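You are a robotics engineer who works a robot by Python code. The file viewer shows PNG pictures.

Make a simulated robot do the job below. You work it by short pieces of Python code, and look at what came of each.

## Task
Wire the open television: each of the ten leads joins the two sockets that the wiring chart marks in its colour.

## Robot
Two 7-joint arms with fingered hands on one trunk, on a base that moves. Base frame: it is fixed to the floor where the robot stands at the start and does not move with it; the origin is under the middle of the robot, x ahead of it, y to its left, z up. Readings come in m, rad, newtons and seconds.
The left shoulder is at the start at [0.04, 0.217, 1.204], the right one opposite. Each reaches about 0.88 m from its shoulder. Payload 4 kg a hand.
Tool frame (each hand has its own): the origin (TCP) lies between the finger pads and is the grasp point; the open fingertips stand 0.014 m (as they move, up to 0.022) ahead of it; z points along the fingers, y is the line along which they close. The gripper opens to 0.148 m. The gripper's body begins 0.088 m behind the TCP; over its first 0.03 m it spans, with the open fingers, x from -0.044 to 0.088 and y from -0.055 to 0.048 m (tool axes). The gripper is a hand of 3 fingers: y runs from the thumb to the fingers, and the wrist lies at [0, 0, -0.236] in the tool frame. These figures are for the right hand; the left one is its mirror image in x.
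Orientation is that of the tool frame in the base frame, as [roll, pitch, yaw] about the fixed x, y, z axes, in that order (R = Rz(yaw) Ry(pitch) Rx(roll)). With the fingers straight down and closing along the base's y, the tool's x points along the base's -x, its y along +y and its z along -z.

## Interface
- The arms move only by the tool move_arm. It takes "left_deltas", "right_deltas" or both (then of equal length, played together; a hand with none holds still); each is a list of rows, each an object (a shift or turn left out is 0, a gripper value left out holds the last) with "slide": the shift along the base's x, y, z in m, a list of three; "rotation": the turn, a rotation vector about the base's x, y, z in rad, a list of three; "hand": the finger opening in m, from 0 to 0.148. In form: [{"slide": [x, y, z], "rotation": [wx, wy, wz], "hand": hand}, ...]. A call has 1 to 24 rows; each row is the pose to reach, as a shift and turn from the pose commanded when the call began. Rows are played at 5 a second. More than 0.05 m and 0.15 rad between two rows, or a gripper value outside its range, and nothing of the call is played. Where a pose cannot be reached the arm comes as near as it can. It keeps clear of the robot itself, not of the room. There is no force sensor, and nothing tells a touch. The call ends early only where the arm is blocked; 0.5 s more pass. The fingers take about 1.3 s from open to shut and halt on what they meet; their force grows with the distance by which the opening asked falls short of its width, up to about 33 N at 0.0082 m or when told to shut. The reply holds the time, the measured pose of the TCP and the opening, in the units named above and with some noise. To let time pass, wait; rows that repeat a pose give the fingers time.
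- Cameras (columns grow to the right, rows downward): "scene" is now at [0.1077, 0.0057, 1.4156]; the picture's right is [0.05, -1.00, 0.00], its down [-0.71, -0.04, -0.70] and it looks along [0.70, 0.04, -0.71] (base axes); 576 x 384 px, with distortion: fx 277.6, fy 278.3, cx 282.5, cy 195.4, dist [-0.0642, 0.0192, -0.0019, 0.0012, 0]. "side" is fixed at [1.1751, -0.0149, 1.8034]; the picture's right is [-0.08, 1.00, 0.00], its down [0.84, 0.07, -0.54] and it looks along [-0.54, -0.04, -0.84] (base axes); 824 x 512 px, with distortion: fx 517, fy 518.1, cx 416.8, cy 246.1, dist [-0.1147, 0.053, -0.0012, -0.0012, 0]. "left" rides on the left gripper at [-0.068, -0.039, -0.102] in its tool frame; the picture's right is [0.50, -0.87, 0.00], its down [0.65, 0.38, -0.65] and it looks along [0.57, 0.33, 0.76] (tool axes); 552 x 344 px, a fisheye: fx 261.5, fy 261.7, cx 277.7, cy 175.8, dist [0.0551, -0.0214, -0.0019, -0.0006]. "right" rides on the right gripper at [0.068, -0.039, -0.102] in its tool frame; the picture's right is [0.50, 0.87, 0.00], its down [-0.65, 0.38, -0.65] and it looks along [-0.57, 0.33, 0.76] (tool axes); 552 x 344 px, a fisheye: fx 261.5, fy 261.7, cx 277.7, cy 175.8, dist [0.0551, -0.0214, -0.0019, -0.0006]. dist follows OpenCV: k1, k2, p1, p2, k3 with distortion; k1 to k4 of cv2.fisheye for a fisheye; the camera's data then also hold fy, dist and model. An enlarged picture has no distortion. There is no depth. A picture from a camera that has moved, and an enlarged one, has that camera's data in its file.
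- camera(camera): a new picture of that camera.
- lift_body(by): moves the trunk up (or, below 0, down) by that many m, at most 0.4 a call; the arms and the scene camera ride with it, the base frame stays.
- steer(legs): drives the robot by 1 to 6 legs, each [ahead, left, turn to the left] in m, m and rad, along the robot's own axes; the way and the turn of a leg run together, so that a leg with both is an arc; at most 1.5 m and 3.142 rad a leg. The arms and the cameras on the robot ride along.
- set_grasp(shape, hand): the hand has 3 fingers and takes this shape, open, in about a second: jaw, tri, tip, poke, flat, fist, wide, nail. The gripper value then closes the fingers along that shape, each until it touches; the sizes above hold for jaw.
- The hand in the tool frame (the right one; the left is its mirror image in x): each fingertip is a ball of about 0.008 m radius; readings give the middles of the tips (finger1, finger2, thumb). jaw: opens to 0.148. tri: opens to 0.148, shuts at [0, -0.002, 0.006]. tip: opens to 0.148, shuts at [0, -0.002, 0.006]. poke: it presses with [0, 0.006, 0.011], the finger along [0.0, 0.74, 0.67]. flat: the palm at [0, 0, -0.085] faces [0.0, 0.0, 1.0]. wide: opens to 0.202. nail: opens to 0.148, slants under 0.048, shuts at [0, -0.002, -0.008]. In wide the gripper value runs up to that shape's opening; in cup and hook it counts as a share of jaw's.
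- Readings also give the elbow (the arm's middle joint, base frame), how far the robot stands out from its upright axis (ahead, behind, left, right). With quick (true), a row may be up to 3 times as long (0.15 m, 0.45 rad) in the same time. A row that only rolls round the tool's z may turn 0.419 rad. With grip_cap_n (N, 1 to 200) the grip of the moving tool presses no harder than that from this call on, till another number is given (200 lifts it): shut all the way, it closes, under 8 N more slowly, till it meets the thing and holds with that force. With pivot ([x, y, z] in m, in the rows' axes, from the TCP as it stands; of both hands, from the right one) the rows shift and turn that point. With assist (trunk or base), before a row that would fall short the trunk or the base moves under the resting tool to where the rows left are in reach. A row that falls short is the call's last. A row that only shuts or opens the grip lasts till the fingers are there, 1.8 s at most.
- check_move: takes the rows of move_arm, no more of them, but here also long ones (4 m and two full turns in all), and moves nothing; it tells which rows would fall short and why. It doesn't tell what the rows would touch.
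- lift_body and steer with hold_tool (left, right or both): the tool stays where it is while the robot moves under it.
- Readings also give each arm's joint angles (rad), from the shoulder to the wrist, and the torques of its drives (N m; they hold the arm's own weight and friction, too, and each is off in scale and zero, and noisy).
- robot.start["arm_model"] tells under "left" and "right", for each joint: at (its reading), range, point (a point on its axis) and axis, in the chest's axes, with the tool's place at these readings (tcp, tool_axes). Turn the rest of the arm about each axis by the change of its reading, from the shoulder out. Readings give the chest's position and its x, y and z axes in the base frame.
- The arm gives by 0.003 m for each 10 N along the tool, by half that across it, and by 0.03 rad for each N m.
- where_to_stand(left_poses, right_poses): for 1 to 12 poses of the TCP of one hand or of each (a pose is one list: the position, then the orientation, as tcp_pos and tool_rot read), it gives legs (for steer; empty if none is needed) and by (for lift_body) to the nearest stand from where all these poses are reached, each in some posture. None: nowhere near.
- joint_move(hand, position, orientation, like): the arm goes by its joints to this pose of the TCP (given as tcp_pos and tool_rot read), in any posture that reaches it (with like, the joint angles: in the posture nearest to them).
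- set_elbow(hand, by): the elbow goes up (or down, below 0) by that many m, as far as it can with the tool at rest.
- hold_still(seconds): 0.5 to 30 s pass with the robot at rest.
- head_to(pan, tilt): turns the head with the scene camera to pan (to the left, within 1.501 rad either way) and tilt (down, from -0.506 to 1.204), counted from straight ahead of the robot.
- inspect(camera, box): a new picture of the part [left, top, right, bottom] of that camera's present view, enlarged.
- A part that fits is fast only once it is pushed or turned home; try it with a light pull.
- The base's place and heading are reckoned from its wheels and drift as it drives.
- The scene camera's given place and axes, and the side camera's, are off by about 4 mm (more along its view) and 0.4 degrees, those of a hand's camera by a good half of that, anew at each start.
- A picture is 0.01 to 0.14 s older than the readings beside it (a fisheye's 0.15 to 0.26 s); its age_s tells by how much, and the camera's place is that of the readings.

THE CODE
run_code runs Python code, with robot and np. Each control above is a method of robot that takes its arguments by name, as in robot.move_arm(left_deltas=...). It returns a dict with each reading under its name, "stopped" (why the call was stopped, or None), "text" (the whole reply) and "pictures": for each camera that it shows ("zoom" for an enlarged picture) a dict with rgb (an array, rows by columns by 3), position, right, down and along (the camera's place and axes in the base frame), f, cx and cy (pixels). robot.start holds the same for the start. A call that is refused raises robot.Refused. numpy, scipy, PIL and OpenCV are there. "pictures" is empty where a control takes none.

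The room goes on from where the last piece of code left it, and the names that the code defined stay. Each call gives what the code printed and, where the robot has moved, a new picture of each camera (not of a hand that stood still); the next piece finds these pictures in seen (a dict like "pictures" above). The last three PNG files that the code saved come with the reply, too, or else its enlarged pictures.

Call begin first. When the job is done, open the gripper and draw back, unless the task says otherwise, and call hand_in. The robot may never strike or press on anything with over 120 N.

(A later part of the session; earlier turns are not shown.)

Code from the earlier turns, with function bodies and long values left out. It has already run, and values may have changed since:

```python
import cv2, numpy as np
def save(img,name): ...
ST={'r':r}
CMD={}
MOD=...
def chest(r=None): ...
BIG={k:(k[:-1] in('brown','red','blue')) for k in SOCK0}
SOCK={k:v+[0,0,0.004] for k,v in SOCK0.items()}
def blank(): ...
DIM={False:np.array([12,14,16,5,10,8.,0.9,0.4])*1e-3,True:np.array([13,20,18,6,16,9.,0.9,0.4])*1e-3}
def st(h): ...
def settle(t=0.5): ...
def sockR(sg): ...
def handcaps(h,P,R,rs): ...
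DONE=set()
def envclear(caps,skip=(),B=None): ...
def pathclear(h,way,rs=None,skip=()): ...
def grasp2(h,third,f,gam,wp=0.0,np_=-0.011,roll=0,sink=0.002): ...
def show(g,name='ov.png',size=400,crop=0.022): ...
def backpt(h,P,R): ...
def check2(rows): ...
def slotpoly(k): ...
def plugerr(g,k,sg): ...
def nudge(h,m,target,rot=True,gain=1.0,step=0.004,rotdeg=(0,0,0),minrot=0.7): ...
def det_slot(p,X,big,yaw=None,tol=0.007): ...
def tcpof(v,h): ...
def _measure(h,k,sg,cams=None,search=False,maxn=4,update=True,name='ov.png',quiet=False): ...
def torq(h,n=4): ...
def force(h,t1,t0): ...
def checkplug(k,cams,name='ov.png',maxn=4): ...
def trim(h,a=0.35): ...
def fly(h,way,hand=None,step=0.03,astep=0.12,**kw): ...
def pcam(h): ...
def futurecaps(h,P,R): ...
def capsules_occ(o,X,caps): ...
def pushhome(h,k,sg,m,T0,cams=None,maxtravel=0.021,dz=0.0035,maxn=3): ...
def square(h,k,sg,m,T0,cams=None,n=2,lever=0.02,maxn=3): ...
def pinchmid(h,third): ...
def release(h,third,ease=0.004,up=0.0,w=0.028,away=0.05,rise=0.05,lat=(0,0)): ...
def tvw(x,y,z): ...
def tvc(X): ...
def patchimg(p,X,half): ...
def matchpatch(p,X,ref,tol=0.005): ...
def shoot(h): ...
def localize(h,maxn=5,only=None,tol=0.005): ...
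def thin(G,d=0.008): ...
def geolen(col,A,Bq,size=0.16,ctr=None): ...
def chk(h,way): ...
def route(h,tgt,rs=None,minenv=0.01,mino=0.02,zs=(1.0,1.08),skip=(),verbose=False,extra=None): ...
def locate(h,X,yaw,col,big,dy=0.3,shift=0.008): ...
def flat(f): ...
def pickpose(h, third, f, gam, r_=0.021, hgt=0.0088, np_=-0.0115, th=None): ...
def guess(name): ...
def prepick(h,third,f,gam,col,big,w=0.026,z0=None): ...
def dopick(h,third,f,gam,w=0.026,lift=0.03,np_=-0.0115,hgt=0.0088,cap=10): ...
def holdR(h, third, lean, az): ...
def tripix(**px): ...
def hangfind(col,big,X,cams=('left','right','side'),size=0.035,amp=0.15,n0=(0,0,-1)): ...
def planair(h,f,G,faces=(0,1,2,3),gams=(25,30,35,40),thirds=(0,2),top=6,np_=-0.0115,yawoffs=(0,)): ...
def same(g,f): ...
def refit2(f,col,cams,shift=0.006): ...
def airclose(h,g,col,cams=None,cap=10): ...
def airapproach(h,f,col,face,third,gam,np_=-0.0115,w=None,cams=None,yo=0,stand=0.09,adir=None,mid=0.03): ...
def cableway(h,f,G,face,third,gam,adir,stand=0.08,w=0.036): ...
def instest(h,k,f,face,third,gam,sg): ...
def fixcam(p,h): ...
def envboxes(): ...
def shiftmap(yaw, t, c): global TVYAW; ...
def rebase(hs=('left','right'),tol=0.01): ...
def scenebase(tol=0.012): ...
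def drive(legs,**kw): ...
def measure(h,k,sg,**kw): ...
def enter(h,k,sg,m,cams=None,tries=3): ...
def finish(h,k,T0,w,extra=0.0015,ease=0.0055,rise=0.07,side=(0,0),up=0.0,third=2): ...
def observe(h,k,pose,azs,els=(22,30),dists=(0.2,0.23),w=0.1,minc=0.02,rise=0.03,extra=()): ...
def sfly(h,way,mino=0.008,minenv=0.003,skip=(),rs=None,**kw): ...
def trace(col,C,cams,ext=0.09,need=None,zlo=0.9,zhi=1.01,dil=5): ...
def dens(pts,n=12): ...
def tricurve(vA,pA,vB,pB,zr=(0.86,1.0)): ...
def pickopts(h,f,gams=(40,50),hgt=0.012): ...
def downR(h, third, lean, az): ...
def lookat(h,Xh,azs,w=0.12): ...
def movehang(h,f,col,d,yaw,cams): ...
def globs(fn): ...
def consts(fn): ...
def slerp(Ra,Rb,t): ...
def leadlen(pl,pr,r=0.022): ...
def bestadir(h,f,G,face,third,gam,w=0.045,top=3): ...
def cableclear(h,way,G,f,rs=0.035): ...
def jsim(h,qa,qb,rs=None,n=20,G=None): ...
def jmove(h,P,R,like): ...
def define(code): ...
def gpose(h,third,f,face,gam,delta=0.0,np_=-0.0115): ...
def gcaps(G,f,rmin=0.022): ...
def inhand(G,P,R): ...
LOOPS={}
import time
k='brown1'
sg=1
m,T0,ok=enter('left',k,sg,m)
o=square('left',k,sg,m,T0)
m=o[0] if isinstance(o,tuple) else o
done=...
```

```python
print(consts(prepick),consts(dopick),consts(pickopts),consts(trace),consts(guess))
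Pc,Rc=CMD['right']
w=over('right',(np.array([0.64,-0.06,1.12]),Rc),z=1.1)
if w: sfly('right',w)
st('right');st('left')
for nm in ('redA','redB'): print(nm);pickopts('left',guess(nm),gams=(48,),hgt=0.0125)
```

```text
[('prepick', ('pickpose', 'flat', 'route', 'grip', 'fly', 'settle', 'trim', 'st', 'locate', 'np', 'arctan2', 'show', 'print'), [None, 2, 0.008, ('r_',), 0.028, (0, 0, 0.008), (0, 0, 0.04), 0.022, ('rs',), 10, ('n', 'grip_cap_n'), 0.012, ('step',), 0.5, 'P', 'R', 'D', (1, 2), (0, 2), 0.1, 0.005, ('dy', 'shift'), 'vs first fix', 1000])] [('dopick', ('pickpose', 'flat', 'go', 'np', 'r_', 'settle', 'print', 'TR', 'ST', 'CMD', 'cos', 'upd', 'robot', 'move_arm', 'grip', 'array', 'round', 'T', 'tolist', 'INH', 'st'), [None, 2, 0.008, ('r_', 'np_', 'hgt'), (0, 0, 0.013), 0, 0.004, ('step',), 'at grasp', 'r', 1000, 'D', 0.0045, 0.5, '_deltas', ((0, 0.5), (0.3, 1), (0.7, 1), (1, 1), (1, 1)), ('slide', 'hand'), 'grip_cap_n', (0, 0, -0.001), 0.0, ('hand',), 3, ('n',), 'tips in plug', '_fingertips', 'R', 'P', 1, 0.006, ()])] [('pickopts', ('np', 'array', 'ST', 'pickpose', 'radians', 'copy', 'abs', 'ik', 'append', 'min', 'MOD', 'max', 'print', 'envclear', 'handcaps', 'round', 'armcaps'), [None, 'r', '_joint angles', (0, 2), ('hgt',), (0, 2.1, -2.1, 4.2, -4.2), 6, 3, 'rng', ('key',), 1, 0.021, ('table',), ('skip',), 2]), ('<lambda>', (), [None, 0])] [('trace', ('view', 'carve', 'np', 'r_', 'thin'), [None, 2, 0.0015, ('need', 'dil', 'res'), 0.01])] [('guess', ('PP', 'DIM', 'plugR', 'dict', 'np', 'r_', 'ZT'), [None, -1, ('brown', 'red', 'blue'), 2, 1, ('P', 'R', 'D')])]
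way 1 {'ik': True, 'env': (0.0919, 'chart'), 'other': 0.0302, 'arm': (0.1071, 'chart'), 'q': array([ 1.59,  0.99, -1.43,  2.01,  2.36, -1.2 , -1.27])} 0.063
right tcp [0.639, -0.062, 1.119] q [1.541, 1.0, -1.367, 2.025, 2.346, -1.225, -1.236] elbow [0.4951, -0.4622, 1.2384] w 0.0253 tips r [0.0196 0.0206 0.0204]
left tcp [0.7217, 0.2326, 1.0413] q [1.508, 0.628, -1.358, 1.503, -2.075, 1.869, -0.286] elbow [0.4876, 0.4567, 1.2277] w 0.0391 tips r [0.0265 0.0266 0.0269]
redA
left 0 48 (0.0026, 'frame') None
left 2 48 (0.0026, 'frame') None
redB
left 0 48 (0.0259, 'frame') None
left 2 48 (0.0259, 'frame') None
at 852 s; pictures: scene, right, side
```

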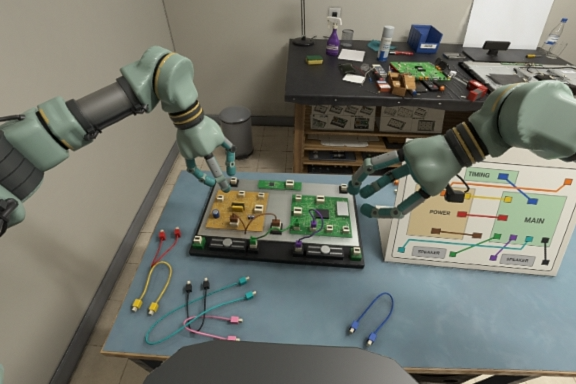

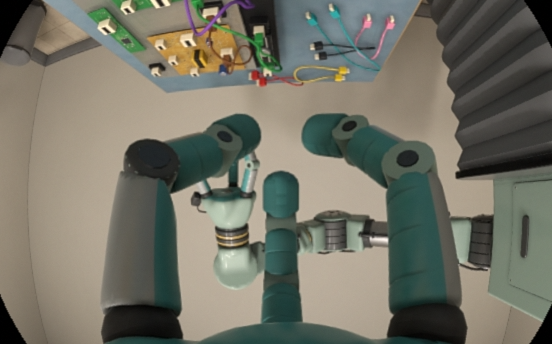

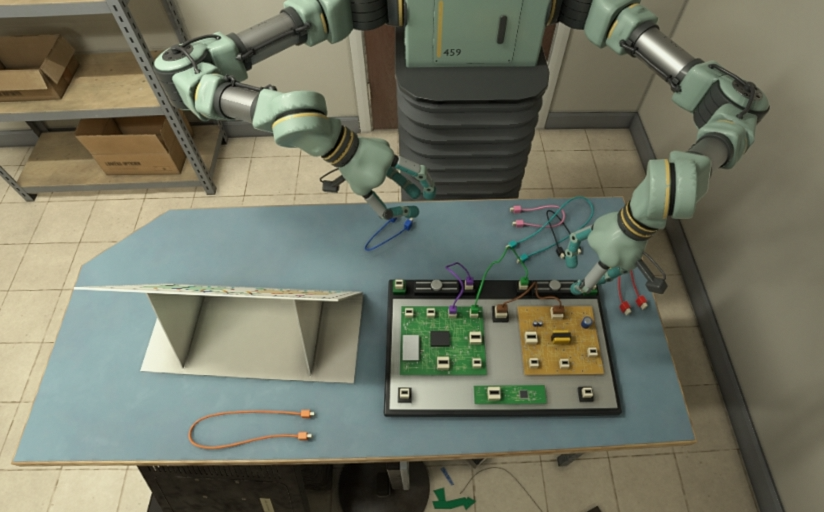

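```python
define('''
def margin(h,q):
    return float(min((q-MOD[h]['rng'][:,0]).min(),(MOD[h]['rng'][:,1]-q).min()))
def elbowz(h,q):
    C=chest();return (C[0]+C[1]@fk(h,q)[2][3])
def iksols(h,P,R,show_=True):
    out=[];s=1 if h=='right' else 1
    for arm in ((0.7,0.6,-0.6,1.7),(1.3,0.6,-1.3,1.6),(1.9,0.4,-2.0,1.7)):
        for q5 in (-2.2,-0.8,0.8,2.2):
            for q6 in (1.3,-1.3):
                for q7 in (-2,0,2):
                    q,ok=ik(h,P,R,np.array(arm+(q5,q6,q7)),it=40)
                    if ok and not any(np.abs(q-o).max()<0.5 for o in out): out.append(q)
    out.sort(key=lambda q:-margin(h,q))
    if show_:
        for q in out[:6]: print('   ',q.round(2),'mg %.2f'%margin(h,q),'elbow',elbowz(h,q).round(2),envclear(armcaps(h,q)))
    return out
''')
fB=guess('redB')
for third in (0,2):
    P,R=pickpose('left',third,fB,np.radians(48),hgt=0.0125)[:2];print(third,P.round(3),R[:,2].round(2));iksols('left',P,R)
z=robot.inspect(camera='side',box=[440,230,600,330]);z2=robot.inspect(camera='scene',box=[215,185,335,265])
```

```text
0 [0.666 0.409 0.874] [ 0.65  0.15 -0.74]
    [ 0.37  0.92 -0.62  2.04  0.81 -1.45  2.39] mg 0.48 elbow [0.28 0.52 1.03] (0.1262, 'table')
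    [ 0.76  1.08 -1.2   2.04  0.74 -1.29  2.67] mg 0.33 elbow [0.31 0.55 1.11] (0.1442, 'table')
    [ 0.29 -0.08  0.47  2.04  0.68 -1.91  1.29] mg 0.32 elbow [0.33 0.23 0.9 ] (-0.0002, 'table')
    [ 0.17  0.3   0.11  2.04  2.82  1.8  -2.53] mg 0.05 elbow [0.27 0.35 0.9 ] (0.0349, 'table')
    [ 0.38 -0.24  0.65  2.04  2.5   1.91  2.97] mg 0.03 elbow [0.36 0.18 0.92] (-0.0039, 'table')
    [ 1.68  0.94 -2.46  2.04  0.51 -1.05 -2.97] mg 0.03 elbow [0.4  0.54 1.24] (0.1441, 'table')
2 [0.666 0.409 0.874] [ 0.65  0.15 -0.74]
    [ 0.17  0.45 -0.03  2.04  0.82 -1.73 -2.29] mg 0.48 elbow [0.26 0.4  0.92] (0.0485, 'table')
    [ 1.32  1.08 -1.94  2.04  0.64 -1.15 -1.2 ] mg 0.48 elbow [0.35 0.56 1.18] (0.1441, 'table')
    [ 0.42  0.96 -0.72  2.04  0.8  -1.42 -1.74] mg 0.48 elbow [0.28 0.53 1.05] (0.1397, 'table')
    [ 0.87  1.1  -1.35  2.04  0.72 -1.26 -1.45] mg 0.48 elbow [0.31 0.56 1.12] (0.1441, 'table')
    [ 0.25 -0.02  0.4   2.04  0.71 -1.9  -2.81] mg 0.19 elbow [0.32 0.25 0.9 ] (0.0054, 'table')
    [ 1.69  0.93 -2.49  2.04  0.5  -1.05 -0.85] mg 0.08 elbow [0.4  0.54 1.25] (0.144, 'table')
at 852 s; pictures: 2412_zoom.png, 2413_zoom.png
```

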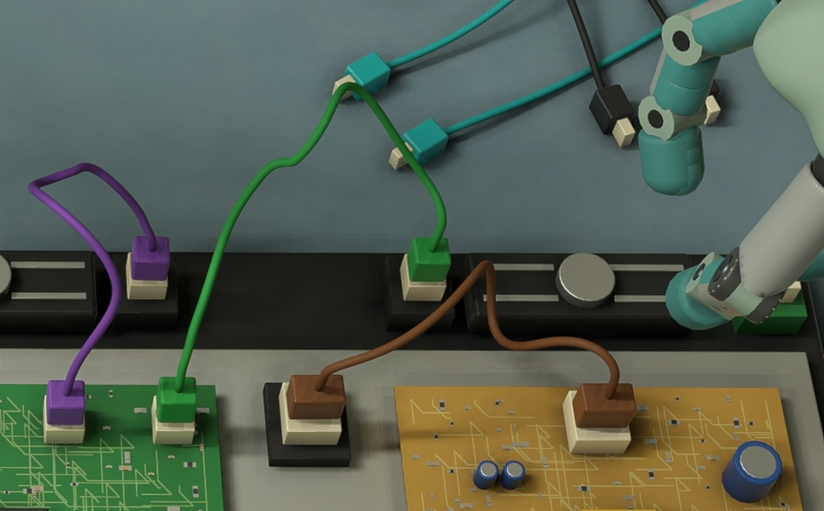

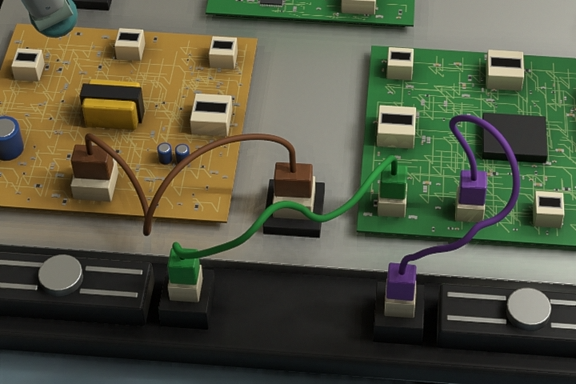

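```python
define('''
def tricurve2(vA,pA,vB,pB,n=8):
    A=np.array(dens(np.array(pA,float),n=n));B=np.array(dens(np.array(pB,float),n=n))
    ra=[ray(vA,*p) for p in A];rb=[ray(vB,*p) for p in B]
    oa=np.array(vA['position']);ob=np.array(vB['position'])
    da=np.array([r[1] if isinstance(r,tuple) else r for r in ra]);db=np.array([r[1] if isinstance(r,tuple) else r for r in rb])
    da/=np.linalg.norm(da,axis=1)[:,None];db/=np.linalg.norm(db,axis=1)[:,None]
    w=oa-ob;b=da@db.T;d=(da@w)[:,None];e=(db@w)[None,:];den=1-b*b;s=(b*e-d)/den;t=(e-b*d)/den
    XA=oa+s[...,None]*da[:,None,:];XB=ob+t[...,None]*db[None,:,:];X=(XA+XB)/2;c=np.linalg.norm(XA-XB,axis=2)
    D=np.full(c.shape,1e9);Pv={};D[0,0]=c[0,0]
    for i in range(len(A)):
        for j in range(len(B)):
            for a_,b_ in ((i-1,j),(i,j-1),(i-1,j-1)):
                if a_<0 or b_<0: continue
                st_=np.linalg.norm(X[i,j]-X[a_,b_]);v=D[a_,b_]+st_*(0.002+c[i,j])
                if v<D[i,j]: D[i,j]=v;Pv[i,j]=(a_,b_)
    p=(len(A)-1,len(B)-1);out=[]
    while p in Pv: out.append(X[p]);p=Pv[p]
    out=np.array([X[0,0]]+out[::-1]);L=np.r_[0,np.cumsum(np.linalg.norm(np.diff(out,axis=0),axis=1))]
    tt=np.linspace(0,L[-1],max(4,int(L[-1]/0.02)));o=np.c_[[np.interp(tt,L,out[:,i]) for i in range(3)]].T
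    print('length %.3f'%np.linalg.norm(np.diff(o,axis=0),axis=1).sum(),[tuple(int(v) for v in tvc(x)) for x in o]);return o
''')
vA=z['pictures']['zoom'];vB=z2['pictures']['zoom']
LOOPS['brown']=tricurve2(vA,[(322,385),(328,370),(360,355),(410,332),(450,300),(487,263),(492,300),(497,340),(530,344),(575,342),(605,355),(615,385)],vB,[(293,168),(288,147),(255,137),(215,145),(175,175),(152,210),(147,233),(143,205),(125,170),(100,140),(90,138),(90,152)])
LOOPS['green']=tricurve2(vA,[(178,390),(190,340),(215,255),(240,200),(270,165),(297,160),(325,120),(345,87),(370,100),(410,160),(440,210),(435,250)],vB,[(394,172),(392,158),(372,180),(345,205),(322,217),(300,208),(280,205),(255,225),(230,245),(195,253),(178,245),(183,260)])
LOOPS['purple']=tricurve2(vA,[(66,392),(85,350),(115,300),(100,250),(60,210),(32,187),(60,172),(88,166),(120,190),(145,225),(152,248)],vB,[(473,178),(468,150),(453,127),(465,117),(495,130),(515,165),(505,205),(470,240),(430,255),(406,258),(402,272)])
fR=dict(P=SOCK['red1'],R=sockR(1),D=DIM[True])
for nm,(P,R) in dict(red1=grasp2('left',2,fR,np.radians(15),roll=np.pi)[:2],yellow1=grasp2('left',2,dict(fR,P=SOCK['yellow1']),np.radians(18),roll=0)[:2],hang=(np.array([0.68,0.1,1.24]),downR('left',2,np.radians(50),np.radians(100)))).items():
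    print(nm,R[:,2].round(2));iksols('left',P,R)
```

```text
length 0.200 [(58, 9, 910), (57, 16, 930), (50, 37, 938), (37, 54, 940), (20, 69, 934), (25, 76, 916), (32, 82, 897), (32, 85, 897), (43, 95, 916), (53, 110, 929), (58, 118, 912)]
length 0.232 [(60, -44, 909), (48, -42, 928), (36, -38, 942), (17, -30, 951), (0, -20, 957), (-9, -3, 963), (-19, 8, 978), (-32, 20, 974), (-29, 34, 957), (-20, 46, 940), (-8, 58, 928), (-2, 59, 907)]
length 0.205 [(60, -86, 908), (52, -82, 928), (50, -76, 948), (48, -74, 968), (34, -83, 981), (17, -96, 978), (3, -96, 971), (-8, -85, 958), (-10, -70, 943), (-4, -57, 926), (-1, -51, 908)]
red1 [-0.02  0.26 -0.97]
    [ 1.51  0.04 -1.86  0.89 -2.18  1.8  -1.29] mg 0.44 elbow [0.56 0.26 1.21] (0.175, 'plug_brown2')
    [ 1.34  0.06 -1.45  0.89 -2.72  2.1  -1.5 ] mg 0.14 elbow [0.56 0.26 1.16] (0.1737, 'plug_brown2')
    [ 0.99 -0.29 -0.16  0.89  1.79  2.59 -2.44] mg 0.11 elbow [0.52 0.16 1.07] (0.1326, 'plug_green2')
    [ 0.99 -0.33 -0.05  0.89  0.6  -2.55  2.72] mg 0.07 elbow [0.51 0.15 1.08] (0.1356, 'plug_green2')
    [ 1.53  0.03 -1.93  0.89  2.13 -1.75  2.95] mg 0.05 elbow [0.56 0.25 1.22] (0.175, 'plug_brown2')
    [ 1.16 -0.02 -0.94  0.89  2.83  2.44 -1.89] mg 0.03 elbow [0.54 0.24 1.11] (0.155, 'plug_green2')
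yellow1 [ 0.02 -0.31 -0.95]
    [ 1.46  0.19 -1.78  0.62 -1.56  1.46  1.46] mg 0.58 elbow [0.55 0.31 1.19] (0.1773, 'trafo')
    [ 1.38  0.19 -1.49  0.62  2.19 -1.59 -0.76] mg 0.58 elbow [0.55 0.31 1.17] (0.1774, 'trafo')
    [ 1.3   0.17 -1.17  0.62 -2.24  1.73  1.38] mg 0.58 elbow [0.55 0.31 1.15] (0.1748, 'plug_brown1')
    [ 1.24  0.14 -0.92  0.62  1.78 -1.84 -0.67] mg 0.54 elbow [0.54 0.3  1.14] (0.1706, 'plug_brown1')
    [ 1.13 -0.05 -0.07  0.62  1.1  -2.14 -0.72] mg 0.35 elbow [0.54 0.25 1.11] (0.1585, 'plug_brown1')
    [ 1.17 -0.21  0.53  0.62  2.14  2.15  0.72] mg 0.19 elbow [0.55 0.21 1.13] (0.1621, 'plug_green2')
hang [ 0.13 -0.75 -0.64]
    [ 1.71  0.68 -1.29  1.69 -1.41  1.33 -0.85] mg 0.83 elbow [0.47 0.47 1.29] (0.353, 'table')
    [ 2.06  0.69 -1.83  1.69 -0.92  1.02 -1.02] mg 0.74 elbow [0.44 0.47 1.38] (0.3711, 'table')
    [ 1.3   0.41 -0.54  1.69 -2.15  2.06 -0.98] mg 0.71 elbow [0.52 0.4  1.18] (0.2406, 'teal2')
    [ 2.43  0.48 -2.48  1.69 -2.77 -0.87  1.97] mg 0.08 elbow [0.42 0.41 1.48] (0.3711, 'table')
    [ 2.09  0.68 -1.89  1.69  2.81 -0.99  2.62] mg 0.05 elbow [0.44 0.47 1.38] (0.3711, 'table')
    [ 2.45  0.45 -2.52  1.69 -0.03  0.87 -1.68] mg 0.04 elbow [0.42 0.4  1.48] (0.3711, 'table')
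at 852 s; pictures: none, as the robot has not moved
```

```python
q0=np.array(ST['r']['left_joint angles'])
for nm in ('redB','redA'):
  for gm in (55,62,70,80):
    for third in (2,0):
        P,R=pickpose('left',third,guess(nm),np.radians(gm),hgt=0.0125)[:2]
        S=[q for q in iksols('left',P,R,False) if q[5]>0 and elbowz('left',q)[2]>1.0]
        print(nm,gm,third,envclear(handcaps('left',P,R,[0.021]*3),skip=('table',)),(S[0].round(2),round(margin('left',S[0]),2)) if S else None)
```

```text
redB 55 2 (0.029, 'frame') None
redB 55 0 (0.029, 'frame') None
redB 62 2 (0.0322, 'frame') (array([ 1.27,  1.06, -1.72,  1.92, -2.68,  1.21,  0.9 ]), 0.18)
redB 62 0 (0.0322, 'frame') (array([ 1.23,  1.06, -1.66,  1.92, -2.69,  1.24, -1.22]), 0.17)
redB 70 2 (0.0356, 'frame') (array([ 1.35,  1.01, -1.75,  1.81, -2.45,  1.25,  0.75]), 0.41)
redB 70 0 (0.0356, 'frame') (array([ 1.7 ,  0.91, -2.27,  1.81, -2.3 ,  0.95, -1.08]), 0.29)
redB 80 2 (0.0375, 'frame') (array([ 1.52,  0.91, -1.96,  1.65, -2.13,  1.22,  0.6 ]), 0.6)
redB 80 0 (0.0375, 'frame') (array([ 1.41,  0.94, -1.78,  1.65, -2.22,  1.33, -1.56]), 0.64)
redA 55 2 (0.0037, 'frame') (array([ 1.45,  1.01, -2.02,  1.96, -2.81,  0.98,  1.1 ]), 0.05)
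redA 55 0 (0.0037, 'frame') (array([ 1.51,  0.99, -2.1 ,  1.96, -2.82,  0.95, -0.93]), 0.04)
redA 62 2 (0.0047, 'frame') (array([ 1.35,  0.99, -1.81,  1.89, -2.59,  1.09,  0.81]), 0.27)
redA 62 0 (0.0047, 'frame') (array([ 1.43,  0.98, -1.92,  1.89, -2.58,  1.05, -1.23]), 0.29)
redA 70 2 (0.0052, 'frame') (array([ 1.49,  0.92, -1.95,  1.79, -2.34,  1.09,  0.7 ]), 0.53)
redA 70 0 (0.0052, 'frame') (array([ 1.39,  0.94, -1.81,  1.78, -2.38,  1.17, -1.47]), 0.48)
redA 80 2 (0.0061, 'frame') (array([ 1.27,  0.87, -1.56,  1.63, -2.32,  1.46,  0.31]), 0.54)
redA 80 0 (0.0061, 'frame') (array([ 1.42,  0.86, -1.79,  1.62, -2.19,  1.31, -1.7 ]), 0.67)
at 852 s; pictures: none, as the robot has not moved
```

```python
gam=np.radians(65);fB=guess('redB')
P,R=pickpose('left',2,fB,gam,hgt=0.013,np_=-0.0055)[:2]
w=over('left',(P+np.array([0,0,0.09]),R),z=1.05)
if w:
    sfly('left',w);fp=prepick('left',2,fB,gam,'red',True,w=0.03)
```

```text
way 1 {'ik': True, 'env': (0.0788, 'teal2'), 'other': 0.2623, 'arm': (0.2454, 'teal2'), 'q': array([ 1.2 ,  1.07, -1.3 ,  1.95, -2.59,  1.6 ,  0.53])} 0.088
route 1 {'ik': True, 'env': (0.0687, 'teal2'), 'other': 0.3616, 'arm': (0.23, 'teal2'), 'q': array([ 1.16,  1.09, -1.31,  2.01, -2.63,  1.58,  0.59])}
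left tcp [0.6586, 0.4069, 0.9034] q [1.068, 1.079, -1.319, 1.983, -2.683, 1.497, 0.637] elbow [0.3394, 0.5582, 1.1514] w 0.029 tips r [0.0218 0.0229 0.0226]
P [0.6717 0.4122 0.8606] n [0.9199 0.3922 0.006 ] w [-0.0052 -0.003   1.    ] inl 81/83 rms 0.025
vs first fix [-4.4364  1.1119  0.7538]
at 858 s; pictures: scene, left, side, ov.png
```

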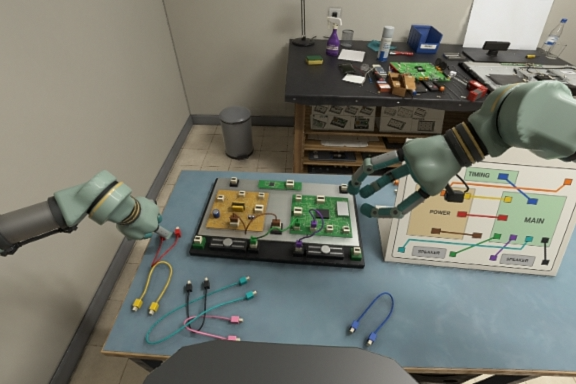

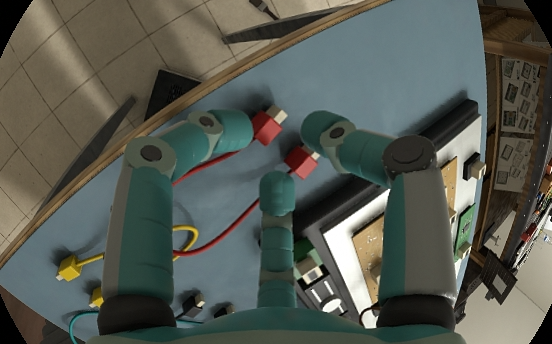

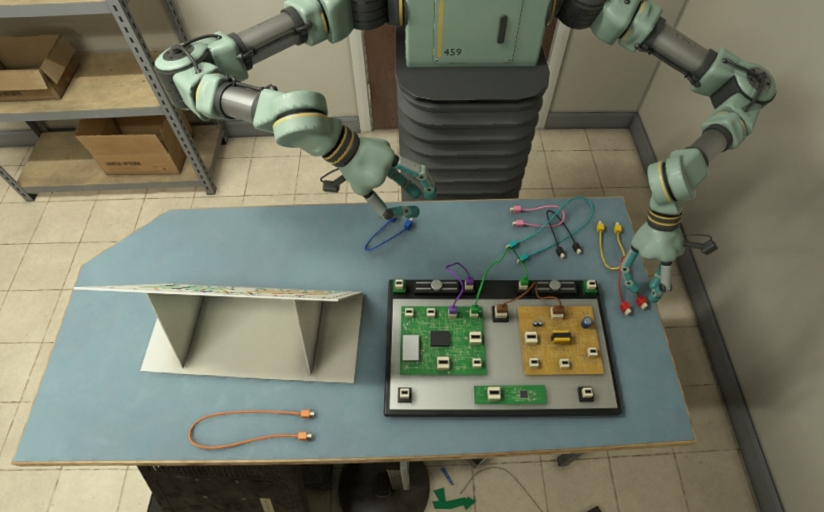

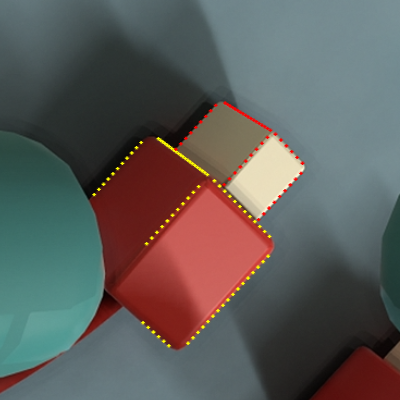

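```python
print(type(fp),fp.keys())
gam=np.radians(68)
P,R=pickpose('left',2,flat(fp),gam,hgt=0.013,np_=-0.0055)[:2]
t=chk('left',[(P+np.array([0,0,0.013]),R),(P,R)]);print(t,pathclear('left',[(P,R)]))
if t.startswith('every'): dopick('left',2,fp,gam,w=0.03,lift=0.03,np_=-0.0055,hgt=0.013)
```

```text
<class 'dict'> dict_keys(['P', 'R', 'D', 'offs', 'n', 'inl', 'rms', 'views'])
every row is in reach {'ik': True, 'env': (0.0049, 'table'), 'other': 0.3537, 'arm': (0.1608, 'teal2'), 'q': array([ 1.05,  0.98, -1.33,  1.84, -2.71,  1.56,  0.74])}
at grasp [-0.6415  1.765  -0.5248]
tips in plug [[11.1, 5.2, -5.3], [-10.9, 5.2, -5.4], [0.3, 12.2, 11.3]]
left tcp [0.6706, 0.4124, 0.9013] q [1.096, 1.009, -1.312, 1.899, -2.704, 1.623, 0.726] elbow [0.3621, 0.5456, 1.1473] w 0.0177 tips r [0.0126 0.0117 0.0108]
at 868 s; pictures: scene, left, side
```

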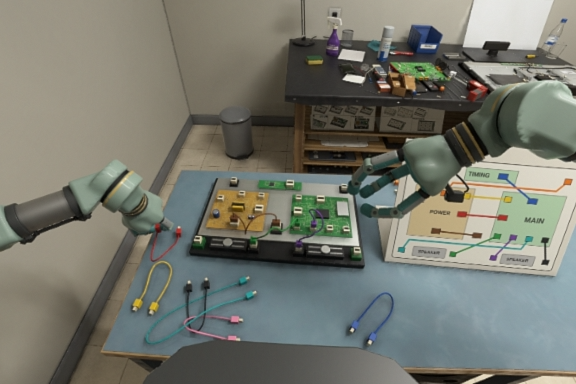

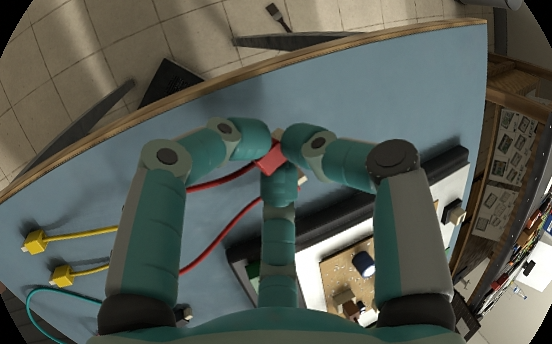

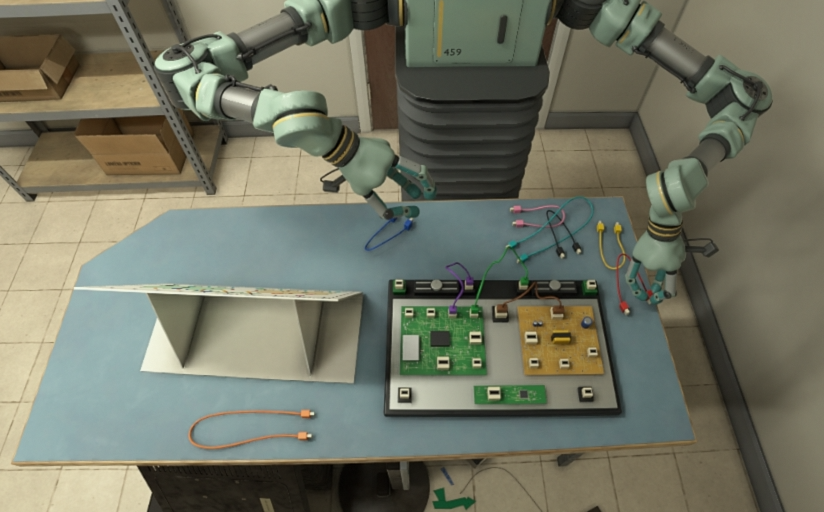

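```python
Pc,Rc=CMD['left']
way=[(Pc+np.array([0.01,-0.01,0.10]),Rc),(np.array([0.69,0.385,1.14]),Rc)]
print(chk('left',way));sfly('left',way,step=0.01);settle(1.0);st('left')
```

```text
every row is in reach
left tcp [0.6891, 0.3852, 1.1395] q [1.676, 0.925, -1.321, 1.864, -2.532, 2.149, 0.433] elbow [0.4061, 0.5331, 1.2729] w 0.0182 tips r [0.0134 0.0129 0.012 ]
at 876 s; pictures: scene, left, side
```

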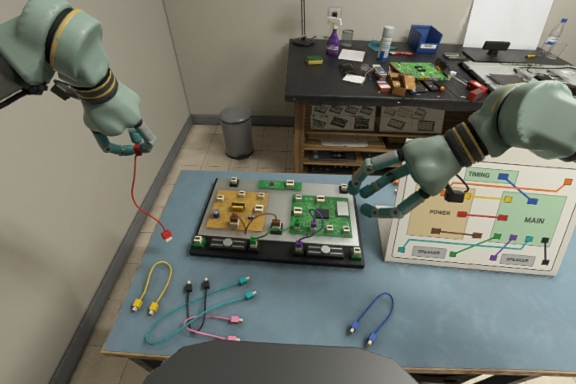

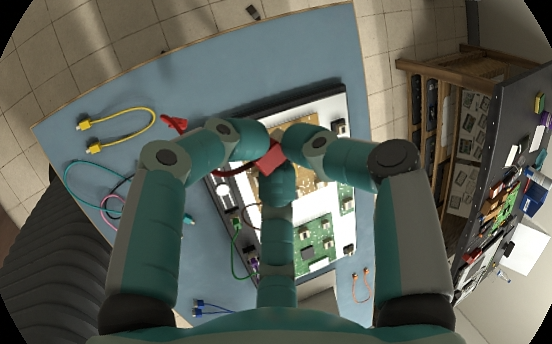

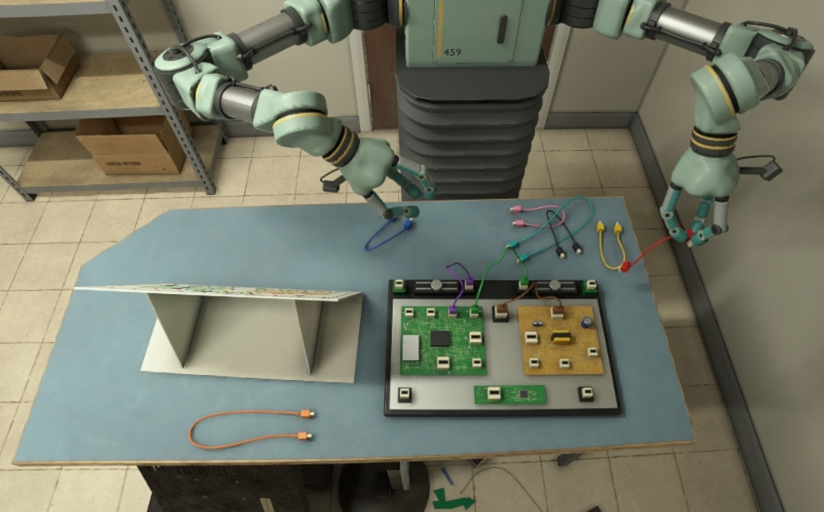

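```python
Rt=downR('left',2,np.radians(45),np.radians(125))
way=[(np.array([0.69,0.33,1.24]),slerp(Rc,Rt,0.4)),(np.array([0.70,0.12,1.25]),Rt)]
print(chk('left',way),pathclear('left',way));sfly('left',way,step=0.012,astep=0.06);settle(2.0);st('left');st('right')
```

```text
every row is in reach {'ik': True, 'env': (0.2599, 'teal2'), 'other': 0.1614, 'arm': (0.3312, 'table'), 'q': array([ 1.59,  0.62, -0.98,  1.83, -2.02,  1.64, -0.32])}
left tcp [0.7014, 0.1195, 1.2499] q [1.597, 0.63, -0.99, 1.854, -2.007, 1.625, -0.295] elbow [0.4826, 0.4602, 1.2645] w 0.0172 tips r [0.013  0.0123 0.0109]
right tcp [0.6399, -0.0622, 1.1184] q [1.541, 0.998, -1.367, 2.023, 2.344, -1.225, -1.237] elbow [0.4989, -0.465, 1.24] w 0.0253 tips r [0.0196 0.0206 0.0204]
at 885 s; pictures: scene, left, side
```

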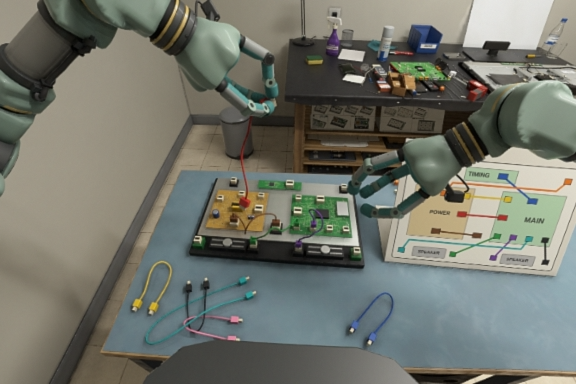

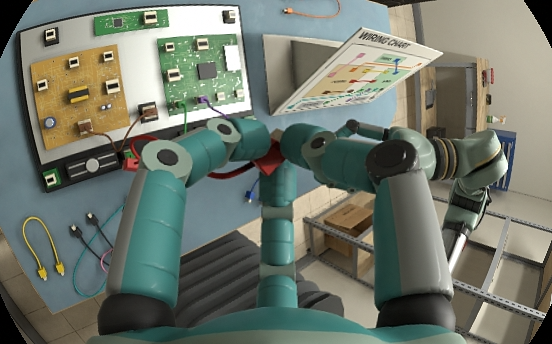

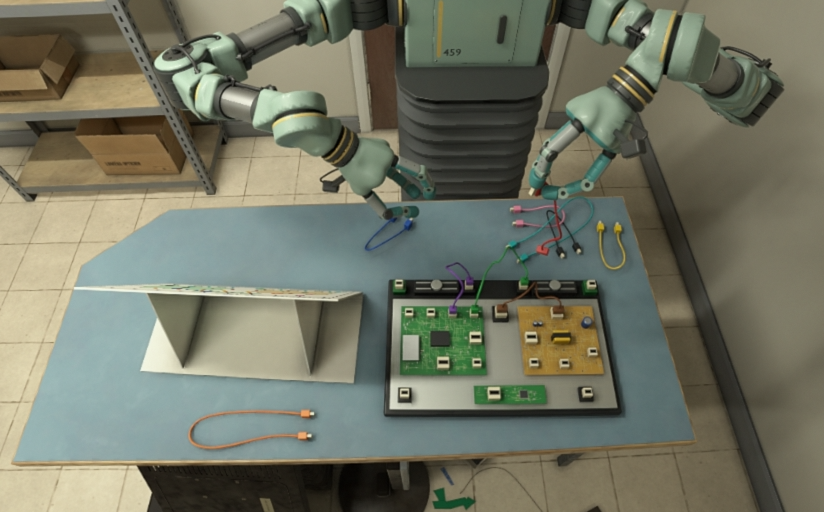

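```python
X=tripix(side=(542,250),left=(133,162),scene=(245,203))
pR=robot.camera(camera='right')['pictures']['right'];save(pR['rgb'],'r.png')
ff=hangfind('red',True,X,cams=('right','side','scene'),amp=0.75,n0=(-0.5,-0.3,-0.8))
```

```text
tri [0.6702 0.1658 1.0288] [2.7 3.7 1.8]
P [0.6662 0.1697 1.0226] n [-0.3445  0.3077 -0.8869] w [-0.3745 -0.9114 -0.1707] inl 164/221 rms 0.047 [-0.1289 -0.0182 -0.1145 -0.3034 -0.1199  0.2046  0.432   0.1377 -0.0894]
at 885 s; pictures: r.png, ov.png
```

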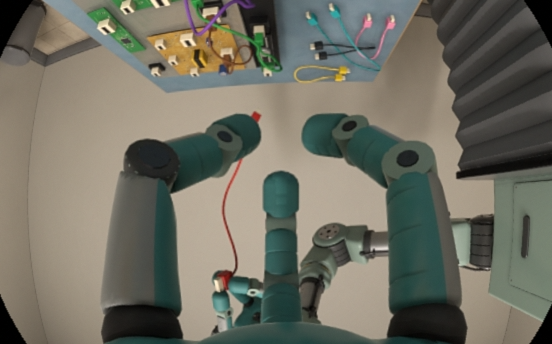

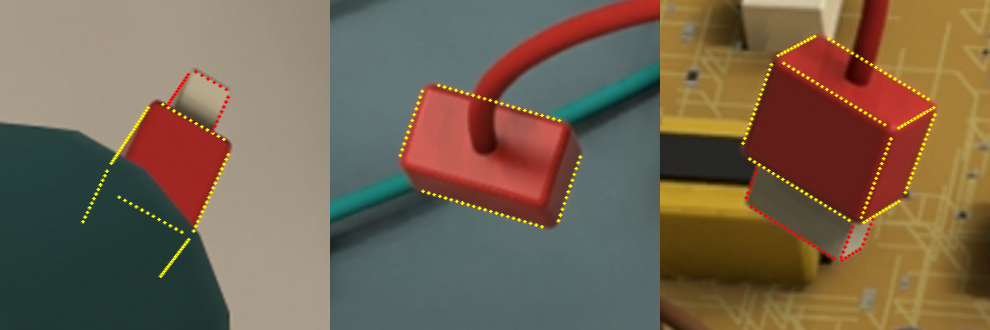

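```python
define('''
def hangline(col,f,cams,up=0.23,ext=0.1,need=None):
    V=np.asarray(cable(col,f['P'],cams=cams,ext=ext,up=up,need=need));b=f['P']-0.016*f['R'][:,2];pts=[b,b-0.008*f['R'][:,2]];d=-f['R'][:,2]
    V=V[np.linalg.norm(V-(f['P']-0.008*f['R'][:,2]),axis=1)>0.016]
    for i in range(30):
        c=None
        for lo,hi in ((0.008,0.016),(0.016,0.03),(0.03,0.055)):
            r=V-pts[-1];n=np.linalg.norm(r,axis=1);u=r/np.maximum(n,1e-9)[:,None];dd=d+np.array([0,0,0.35]);dd/=np.linalg.norm(dd)
            ok=(n>lo)&(n<hi)&(u@dd>(0.55 if lo<0.01 else 0.75))
            if ok.sum()>=1:
                j=np.argmax(np.where(ok,u@dd,-2));near=ok&(np.linalg.norm(V-V[j],axis=1)<0.006);c=V[near].mean(0);break
        if c is None: break
        d=0.3*d+0.7*(c-pts[-1])/np.linalg.norm(c-pts[-1]);d/=np.linalg.norm(d);pts.append(c)
    pts=np.array(pts);print('lead',[tuple(int(v) for v in (p-f['P'])*1000) for p in pts[::2]]);return pts
def linecaps(G,f=None):
    return [(G[i],G[i+1],0.002) for i in range(1,len(G)-1)]
def whichgap(h,P,R,G):
    L=(G-P)@R;F=fdirs(h);best=None
    for l in L:
        if np.hypot(l[0],l[1])>0.03 or l[2]<-0.08: best=l;break
    if best is None: best=L[-1]
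    return int(np.argmin(F@best))
def ikvia(h,q,a,b,step=0.1,astep=0.3,ways=None):
    qs,ok=ikpath(h,mkrows(a[0],a[1],(ways or [])+[b],step=step,astep=astep),q=q.copy())
    if not ok: return None,-1
    qs=np.array(qs)
    if np.abs(qs[:,5]).min()<0.35 or (np.sign(qs[:,5])!=np.sign(q[5])).any(): return None,-2
    return qs[-1],min(margin(h,x) for x in qs)
def turnways(a,b):
    """direct, and the other way round the tool's z"""
    out=[[]];w=logR(a[1].T@b[1])
    if abs(w[2])>1.2:
        ang=w[2]-2*np.pi*np.sign(w[2]);Rs=b[1]@Rz(-w[2])
        out.append([(a[0]+(b[0]-a[0])*t,slerp(a[1],Rs,t)@Rz(ang*t)) for t in (1/3,2/3)])
    return out
def plan2(h,f,G,k,azw,gams=(14,20,26),dls=(0,),thirds=(0,2),yaws=(0,),spots=(None,),top=8,rs=0.028,partner=None,mincab=0.007,q0=None,start=None):
    o=OTHER[h];B=envboxes();LC=loopcaps();q0=np.array(ST['r'][h+'_joint angles']) if q0 is None else q0;qo0=np.array(ST['r'][o+'_joint angles']);out=[];why={}
    start=start or CMD[h]
    def no(s): why[s]=why.get(s,0)+1
    fs=dict(P=SOCK[k],R=sockR(1),D=f['D']);faceI=min(range(4),key=lambda fc:-(gpose(h,2,fs,fc,0)[1]@fdirs(h)[2])@np.array([np.cos(np.radians(azw)),np.sin(np.radians(azw)),0]))
    for yo in yaws:
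      for sp in spots:
        Q=Rz(np.radians(yo));c=f['P'];c2=c if sp is None else np.array([sp[0],sp[1],sp[2] if len(sp)>2 else c[2]])
        f2=dict(f,P=c2,R=Q@f['R']);G2=c2+(G-c)@Q.T;po=(c2+Q@(CMD[o][0]-c),Q@CMD[o][1])
        if yo or sp is not None:
            qo,mg=ikvia(o,qo0,CMD[o],po)
            if qo is None or mg<0.06: no('holder');continue
        else: qo=qo0
        oc=handcaps(o,*po,tipr(ST['r'],o))+armcaps(o,qo);GC=linecaps(G2);PC_=plugcaps(f2)
        for face in (faceI%2,faceI%2+2):
          for third in thirds:
            for gm in gams:
              for dl in dls:
                P,R=gpose(h,third,f2,face,np.radians(gm),np.radians(dl));hc=handcaps(h,P,R,[rs]*3)
                cab=capclear(hc,GC)
                if cab<mincab: no('cable');continue
                gp=whichgap(h,P,R,G2);gd=-fdirs(h)[gp]
                so=P+R@(-0.055*gd+np.array([0,0,-0.028]));pre=-0.014*gd+np.array([0,0,-0.018]);pts=[so,(so+P+R@pre)/2,P+R@pre,P+R@pre/2,P]
                H=[handcaps(h,p,R,[rs]*3) for p in pts]
                cab=min(capclear(x,GC) for x in H);oth=min(capclear(x,oc) for x in H[::2]);lo=min(capclear(x,LC) for x in H[::2]);env=min(envclear(x,B=B)[0] for x in H[::2])
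                if cab<mincab: no('cableway');continue
                if oth<0.018: no('other');continue
                if lo<0.01 or env<0.015: no('env');continue
                Pi,Ri=gpose(h,third,fs,faceI,np.radians(gm),np.radians(dl)*0.5);best=None
                for w1 in turnways(start,(so,R)):
                    q,mg=ikvia(h,q0,start,(P,R),ways=w1+[(so,R)])
                    if q is None or mg<0.05: no('ik');continue
                    if capclear(armcaps(h,q),oc)<0.03 or envclear(armcaps(h,q),B=B)[0]<0.04: no('arm');continue
                    for w2 in turnways((P,R),(Pi,Ri)):
                        q2,mg2=ikvia(h,q,(P,R),(Pi+np.array([0,0,0.01]),Ri),ways=w2)
                        if q2 is None or mg2<0.05: no('ik2');continue
                        cand=(min(margin(h,q),margin(h,q2)),q,q2,w1,len(w2))
                        if best is None or cand[0]-0.3*len(w1)>best[0]-0.3*len(best[3]): best=cand
                if best is None: continue
                ga=Ri@gd;gaz=np.degrees(np.arctan2(ga[1],ga[0]));th=0
                if partner: d=SOCK[partner]-SOCK[k];th=abs((gaz-np.degrees(np.arctan2(d[1],d[0]))+180)%360-180)
                sc=min(cab,0.018)*50+min(oth,0.04)*10+min(best[0],0.4)-abs(dl)*0.01-abs(yo)*0.002-0.1*best[4]-0.1*len(best[3])-0.004*max(th-60,0)
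                out.append(dict(sc=sc,face=face,third=third,gam=gm,dl=dl,yo=yo,spot=sp,gap=gp,gaz=gaz,cab=cab,oth=oth,q=best[1],q2=best[2],w1=best[3],long2=best[4],pre=pre,so=(so,R),pose=(P,R),po=po,f=f2,G=G2,mg=best[0]))
    out.sort(key=lambda d:-d['sc'])
    for d in out[:top]: print('face %(face)d third %(third)d g%(gam)d d%(dl)d yaw %(yo)d spot %(spot)s gap %(gap)d az %(gaz)d cab %(cab).3f oth %(oth).3f mg %(mg).2f'%d,len(d['w1']),d['long2'],d['q'][4:].round(1),d['q2'][4:].round(1))
    print(why);return out
''')
G=hangline('red',ff,('right','side','scene'),need=2)
G=hangline('red',ff,('right','side','scene'))
t0=time.time();O=plan2('right',ff,G,'red2',-86,gams=(16,24),yaws=(0,-25,25),spots=((0.68,0.08),),partner='red1');print(time.time()-t0);blank()
```

```text
lead [(5, -4, 14), (11, -8, 33), (18, -5, 59), (26, -2, 78), (36, 2, 100), (44, 1, 121), (48, -6, 140), (52, -14, 163), (48, -20, 183), (25, -24, 193)]
lead [(5, -4, 14), (21, -3, 66), (30, 1, 86), (40, 3, 107), (44, -1, 127), (41, -9, 146), (33, -17, 166), (33, -43, 222)]
face 0 third 0 g24 d0 yaw 0 spot (0.68, 0.08) gap 0 az 94 cab 0.014 oth 0.047 mg 0.54 0 0 [ 2.2 -1.3 -1.8] [ 2.  -1.5 -2.5]
face 0 third 2 g24 d0 yaw 0 spot (0.68, 0.08) gap 2 az 94 cab 0.014 oth 0.047 mg 0.43 0 0 [ 2.4 -1.   0.1] [ 2.2 -1.2 -0.5]
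face 0 third 0 g24 d0 yaw -25 spot (0.68, 0.08) gap 0 az 94 cab 0.014 oth 0.047 mg 0.51 0 0 [ 1.7 -1.  -1.1] [ 2.1 -1.4 -2.5]
face 0 third 2 g24 d0 yaw -25 spot (0.68, 0.08) gap 2 az 94 cab 0.014 oth 0.047 mg 0.57 0 0 [ 1.7 -0.8  1. ] [ 2.2 -1.3 -0.5]
face 0 third 0 g24 d0 yaw 25 spot (0.68, 0.08) gap 0 az 94 cab 0.014 oth 0.047 mg 0.25 0 0 [ 2.6 -1.8 -2.2] [ 2.  -1.5 -2.5]
{'arm': 5, 'ik': 7, 'cable': 12}
0.6562154293060303
at 885 s; pictures: blank.png
```

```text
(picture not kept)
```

```python
define('''
def moveholder(o,d,col,cams,wait=2.5):
    po=d['po']
    if np.linalg.norm(po[0]-CMD[o][0])>0.002 or abs(d['yo'])>0:
        t=chk(o,[po]);c=pathclear(o,[po]);h=OTHER[o]
        cl=capclear(nowcaps(h),linecaps(d['G'])+plugcaps(d['f']))
        print('holder',t[:60],c['other'],c['env'],'lead to other hand %.3f'%cl)
        if not t.startswith('every') or c['other']<0.02 or c['env'][0]<0.02 or cl<0.02: return None
        fly(o,[po],step=0.008,astep=0.05);settle(wait)
    return True
def tostand(h,d,f,G,w=None):
    w=w or (0.047 if f['D'][1]>0.017 and d['face']%2 else 0.04);rs=0.0075+w/2
    P,R=gpose(h,d['third'],f,d['face'],np.radians(d['gam']),np.radians(d['dl']));off=d['so'][0]-d['pose'][0];so=(P+off,R)
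    caps=linecaps(G)+plugcaps(f);Pc,Rc=CMD[h];u=off/np.linalg.norm(off);uh=np.r_[u[:2],0]/np.linalg.norm(u[:2]);far=(so[0]+uh*0.06+np.array([0,0,0.01]),R)
    away=np.r_[(Pc-f['P'])[:2],0];away/=np.linalg.norm(away);back=(Pc+away*0.05,Rc)
    def via(a,b):
        W=turnways(a,b);return (W[1] if d['w1'] and len(W)>1 else [])+[b]
    ways=[via((Pc,Rc),so),via((Pc,Rc),far)+[so],[back]+via(back,far)+[so],via((Pc,Rc),(Pc,R))+[far,so],[back]+via(back,(back[0],R))+[far,so]]
    c0=wayclear(h,[(Pc+np.array([0,0,1e-4]),Rc)],caps,rs=rs).min()
    for way in ways:
        a=wayclear(h,way,caps,rs=rs).min();c=pathclear(h,way,rs=rs);l=lclear(h,way,rs)
        ok=a>min(0.012,c0-0.002) and l>0.008 and c['ik'] and c['env'][0]>0.012 and c['other']>0.012 and c['arm'][0]>0.03
        if ok: ok=chk(h,way).startswith('every')
        print(len(way),'lead',a,'loops',l,c['ik'],c['env'],c['other'],c['arm'],ok)
        if ok:
            grip(h,w,n=2,grip_cap_n=10);fly(h,way,step=0.018,astep=0.1);settle(1.0);trim(h);st(h);return True
    return False
''')
O=plan2('right',ff,G,'red2',-86,gams=(20,23),yaws=(0,),spots=((0.68,0.08),),thirds=(2,),partner='red1');d=O[0]
if moveholder('left',d,'red',None):
    ff=refit2(d['f'],'red',('right','side','scene'),shift=0.008);G=d['G']+(ff['P']-d['f']['P'])
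    if tostand('right',d,ff,G):
        ff=refit2(ff,'red',('right','side'),shift=0.006);show(ff,size=330)
```

```text
face 0 third 2 g23 d0 yaw 0 spot (0.68, 0.08) gap 2 az 94 cab 0.014 oth 0.043 mg 0.42 0 0 [ 2.4 -1.   0.1] [ 2.2 -1.2 -0.5]
face 0 third 2 g20 d0 yaw 0 spot (0.68, 0.08) gap 2 az 94 cab 0.014 oth 0.033 mg 0.38 0 0 [ 2.5 -1.1  0.1] [ 2.2 -1.3 -0.4]
{'ik': 2, 'cable': 2}
holder every row is in reach 0.0891 (0.2357, 'chart') lead to other hand 0.116
P [0.6756 0.0761 1.021 ] n [-0.3612  0.2899 -0.8863] w [-0.3791 -0.914  -0.1445] inl 197/295 rms 0.056 [-0.8  0.2 -0.5  0.  -0.1  0.1  0.8 -0.1  0.4]
1 lead 0.039 loops 0.03 True (0.0985, 'plug_purple2') 0.0806 (0.1043, 'chart') True
right tcp [0.6546, 0.007, 1.0253] q [1.686, 0.71, -1.85, 1.798, 2.447, -0.993, 0.054] elbow [0.56, -0.3818, 1.2664] w 0.0397 tips r [0.0276 0.0277 0.0281]
P [0.6794 0.0765 1.0227] n [-0.3488  0.2876 -0.892 ] w [-0.3769 -0.9144 -0.1475] inl 176/202 rms 0.045 [ 0.4  0.1 -0.2 -0.4 -0.1  0.2]
at 898 s; pictures: scene, right, left, side, ov.png
```

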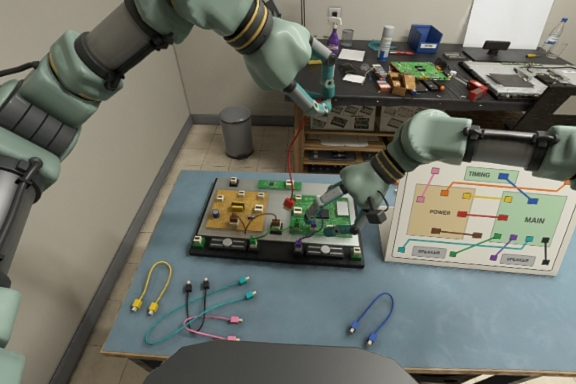

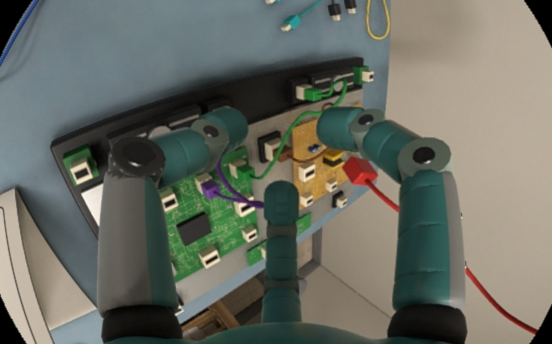

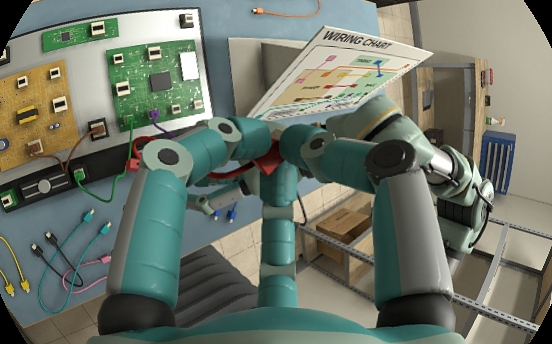

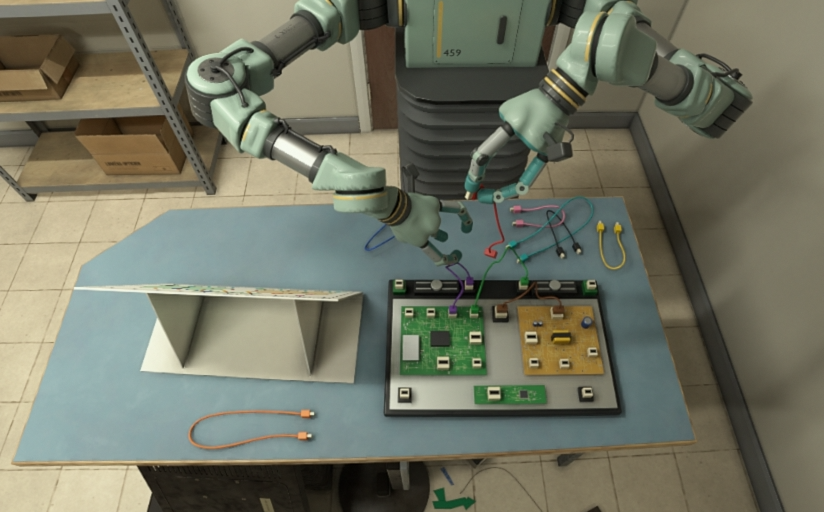

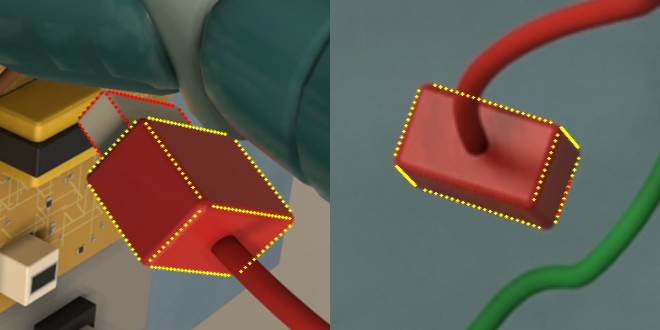

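```python
define('''
def grab(h,d,f,col,cams):
    g=homein(h,f,col,d['third'],d['face'],np.radians(d['gam']),np.radians(d['dl']),cams,pre=tuple(d['pre']))
    if g is None: return None
    e=pincherr(h,d['third'],g,d['face'],np.radians(d['gam']),np.radians(d['dl']))[0]
    if np.linalg.norm(e)>0.0025: print('not closed, error',e);return g
    gg=airclose(h,g,col,cams=cams);GAP[h]=d['gap'];THIRD[h]=d['third'];st(h);return gg
THIRD={}
''')
gR=grab('right',d,ff,'red',('right','side'))
```

```text
P [0.678  0.0757 1.021 ] n [-0.3458  0.2856 -0.8938] w [-0.3852 -0.9118 -0.1423] inl 168/181 rms 0.050 [ 0.6 -0.  -0.3 -0.6  0.   0.3]
P [0.6775 0.0761 1.0224] n [-0.364   0.2697 -0.8915] w [-0.3591 -0.9238 -0.1329] inl 156/166 rms 0.059 [ 0.2  0.4 -0.1 -0.2 -0.4  0.1]
err tool mm [ 0.7 -1.2  0.5] rot 1.9
0.0079
P [0.6807 0.0799 1.0247] n [-0.3043  0.406  -0.8617] w [-0.4299 -0.8658 -0.2561] inl 84/102 rms 0.059 [ 0.1721  0.3611  0.0879 -0.0626 -0.2562 -0.0063]
z in plug [ 0.0113 -0.2705  0.9626] tips [[-9.7, 3.3, -11.7], [10.9, 4.9, -13.4], [1.2, 15.8, -9.0]]
right tcp [0.6819, 0.0646, 1.0355] q [1.705, 0.538, -1.843, 1.644, 2.475, -0.986, 0.082] elbow [0.5867, -0.3249, 1.2714] w 0.0079 tips r [0.0118 0.011  0.0075]
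at 906 s; pictures: scene, right, side, ov.png
```

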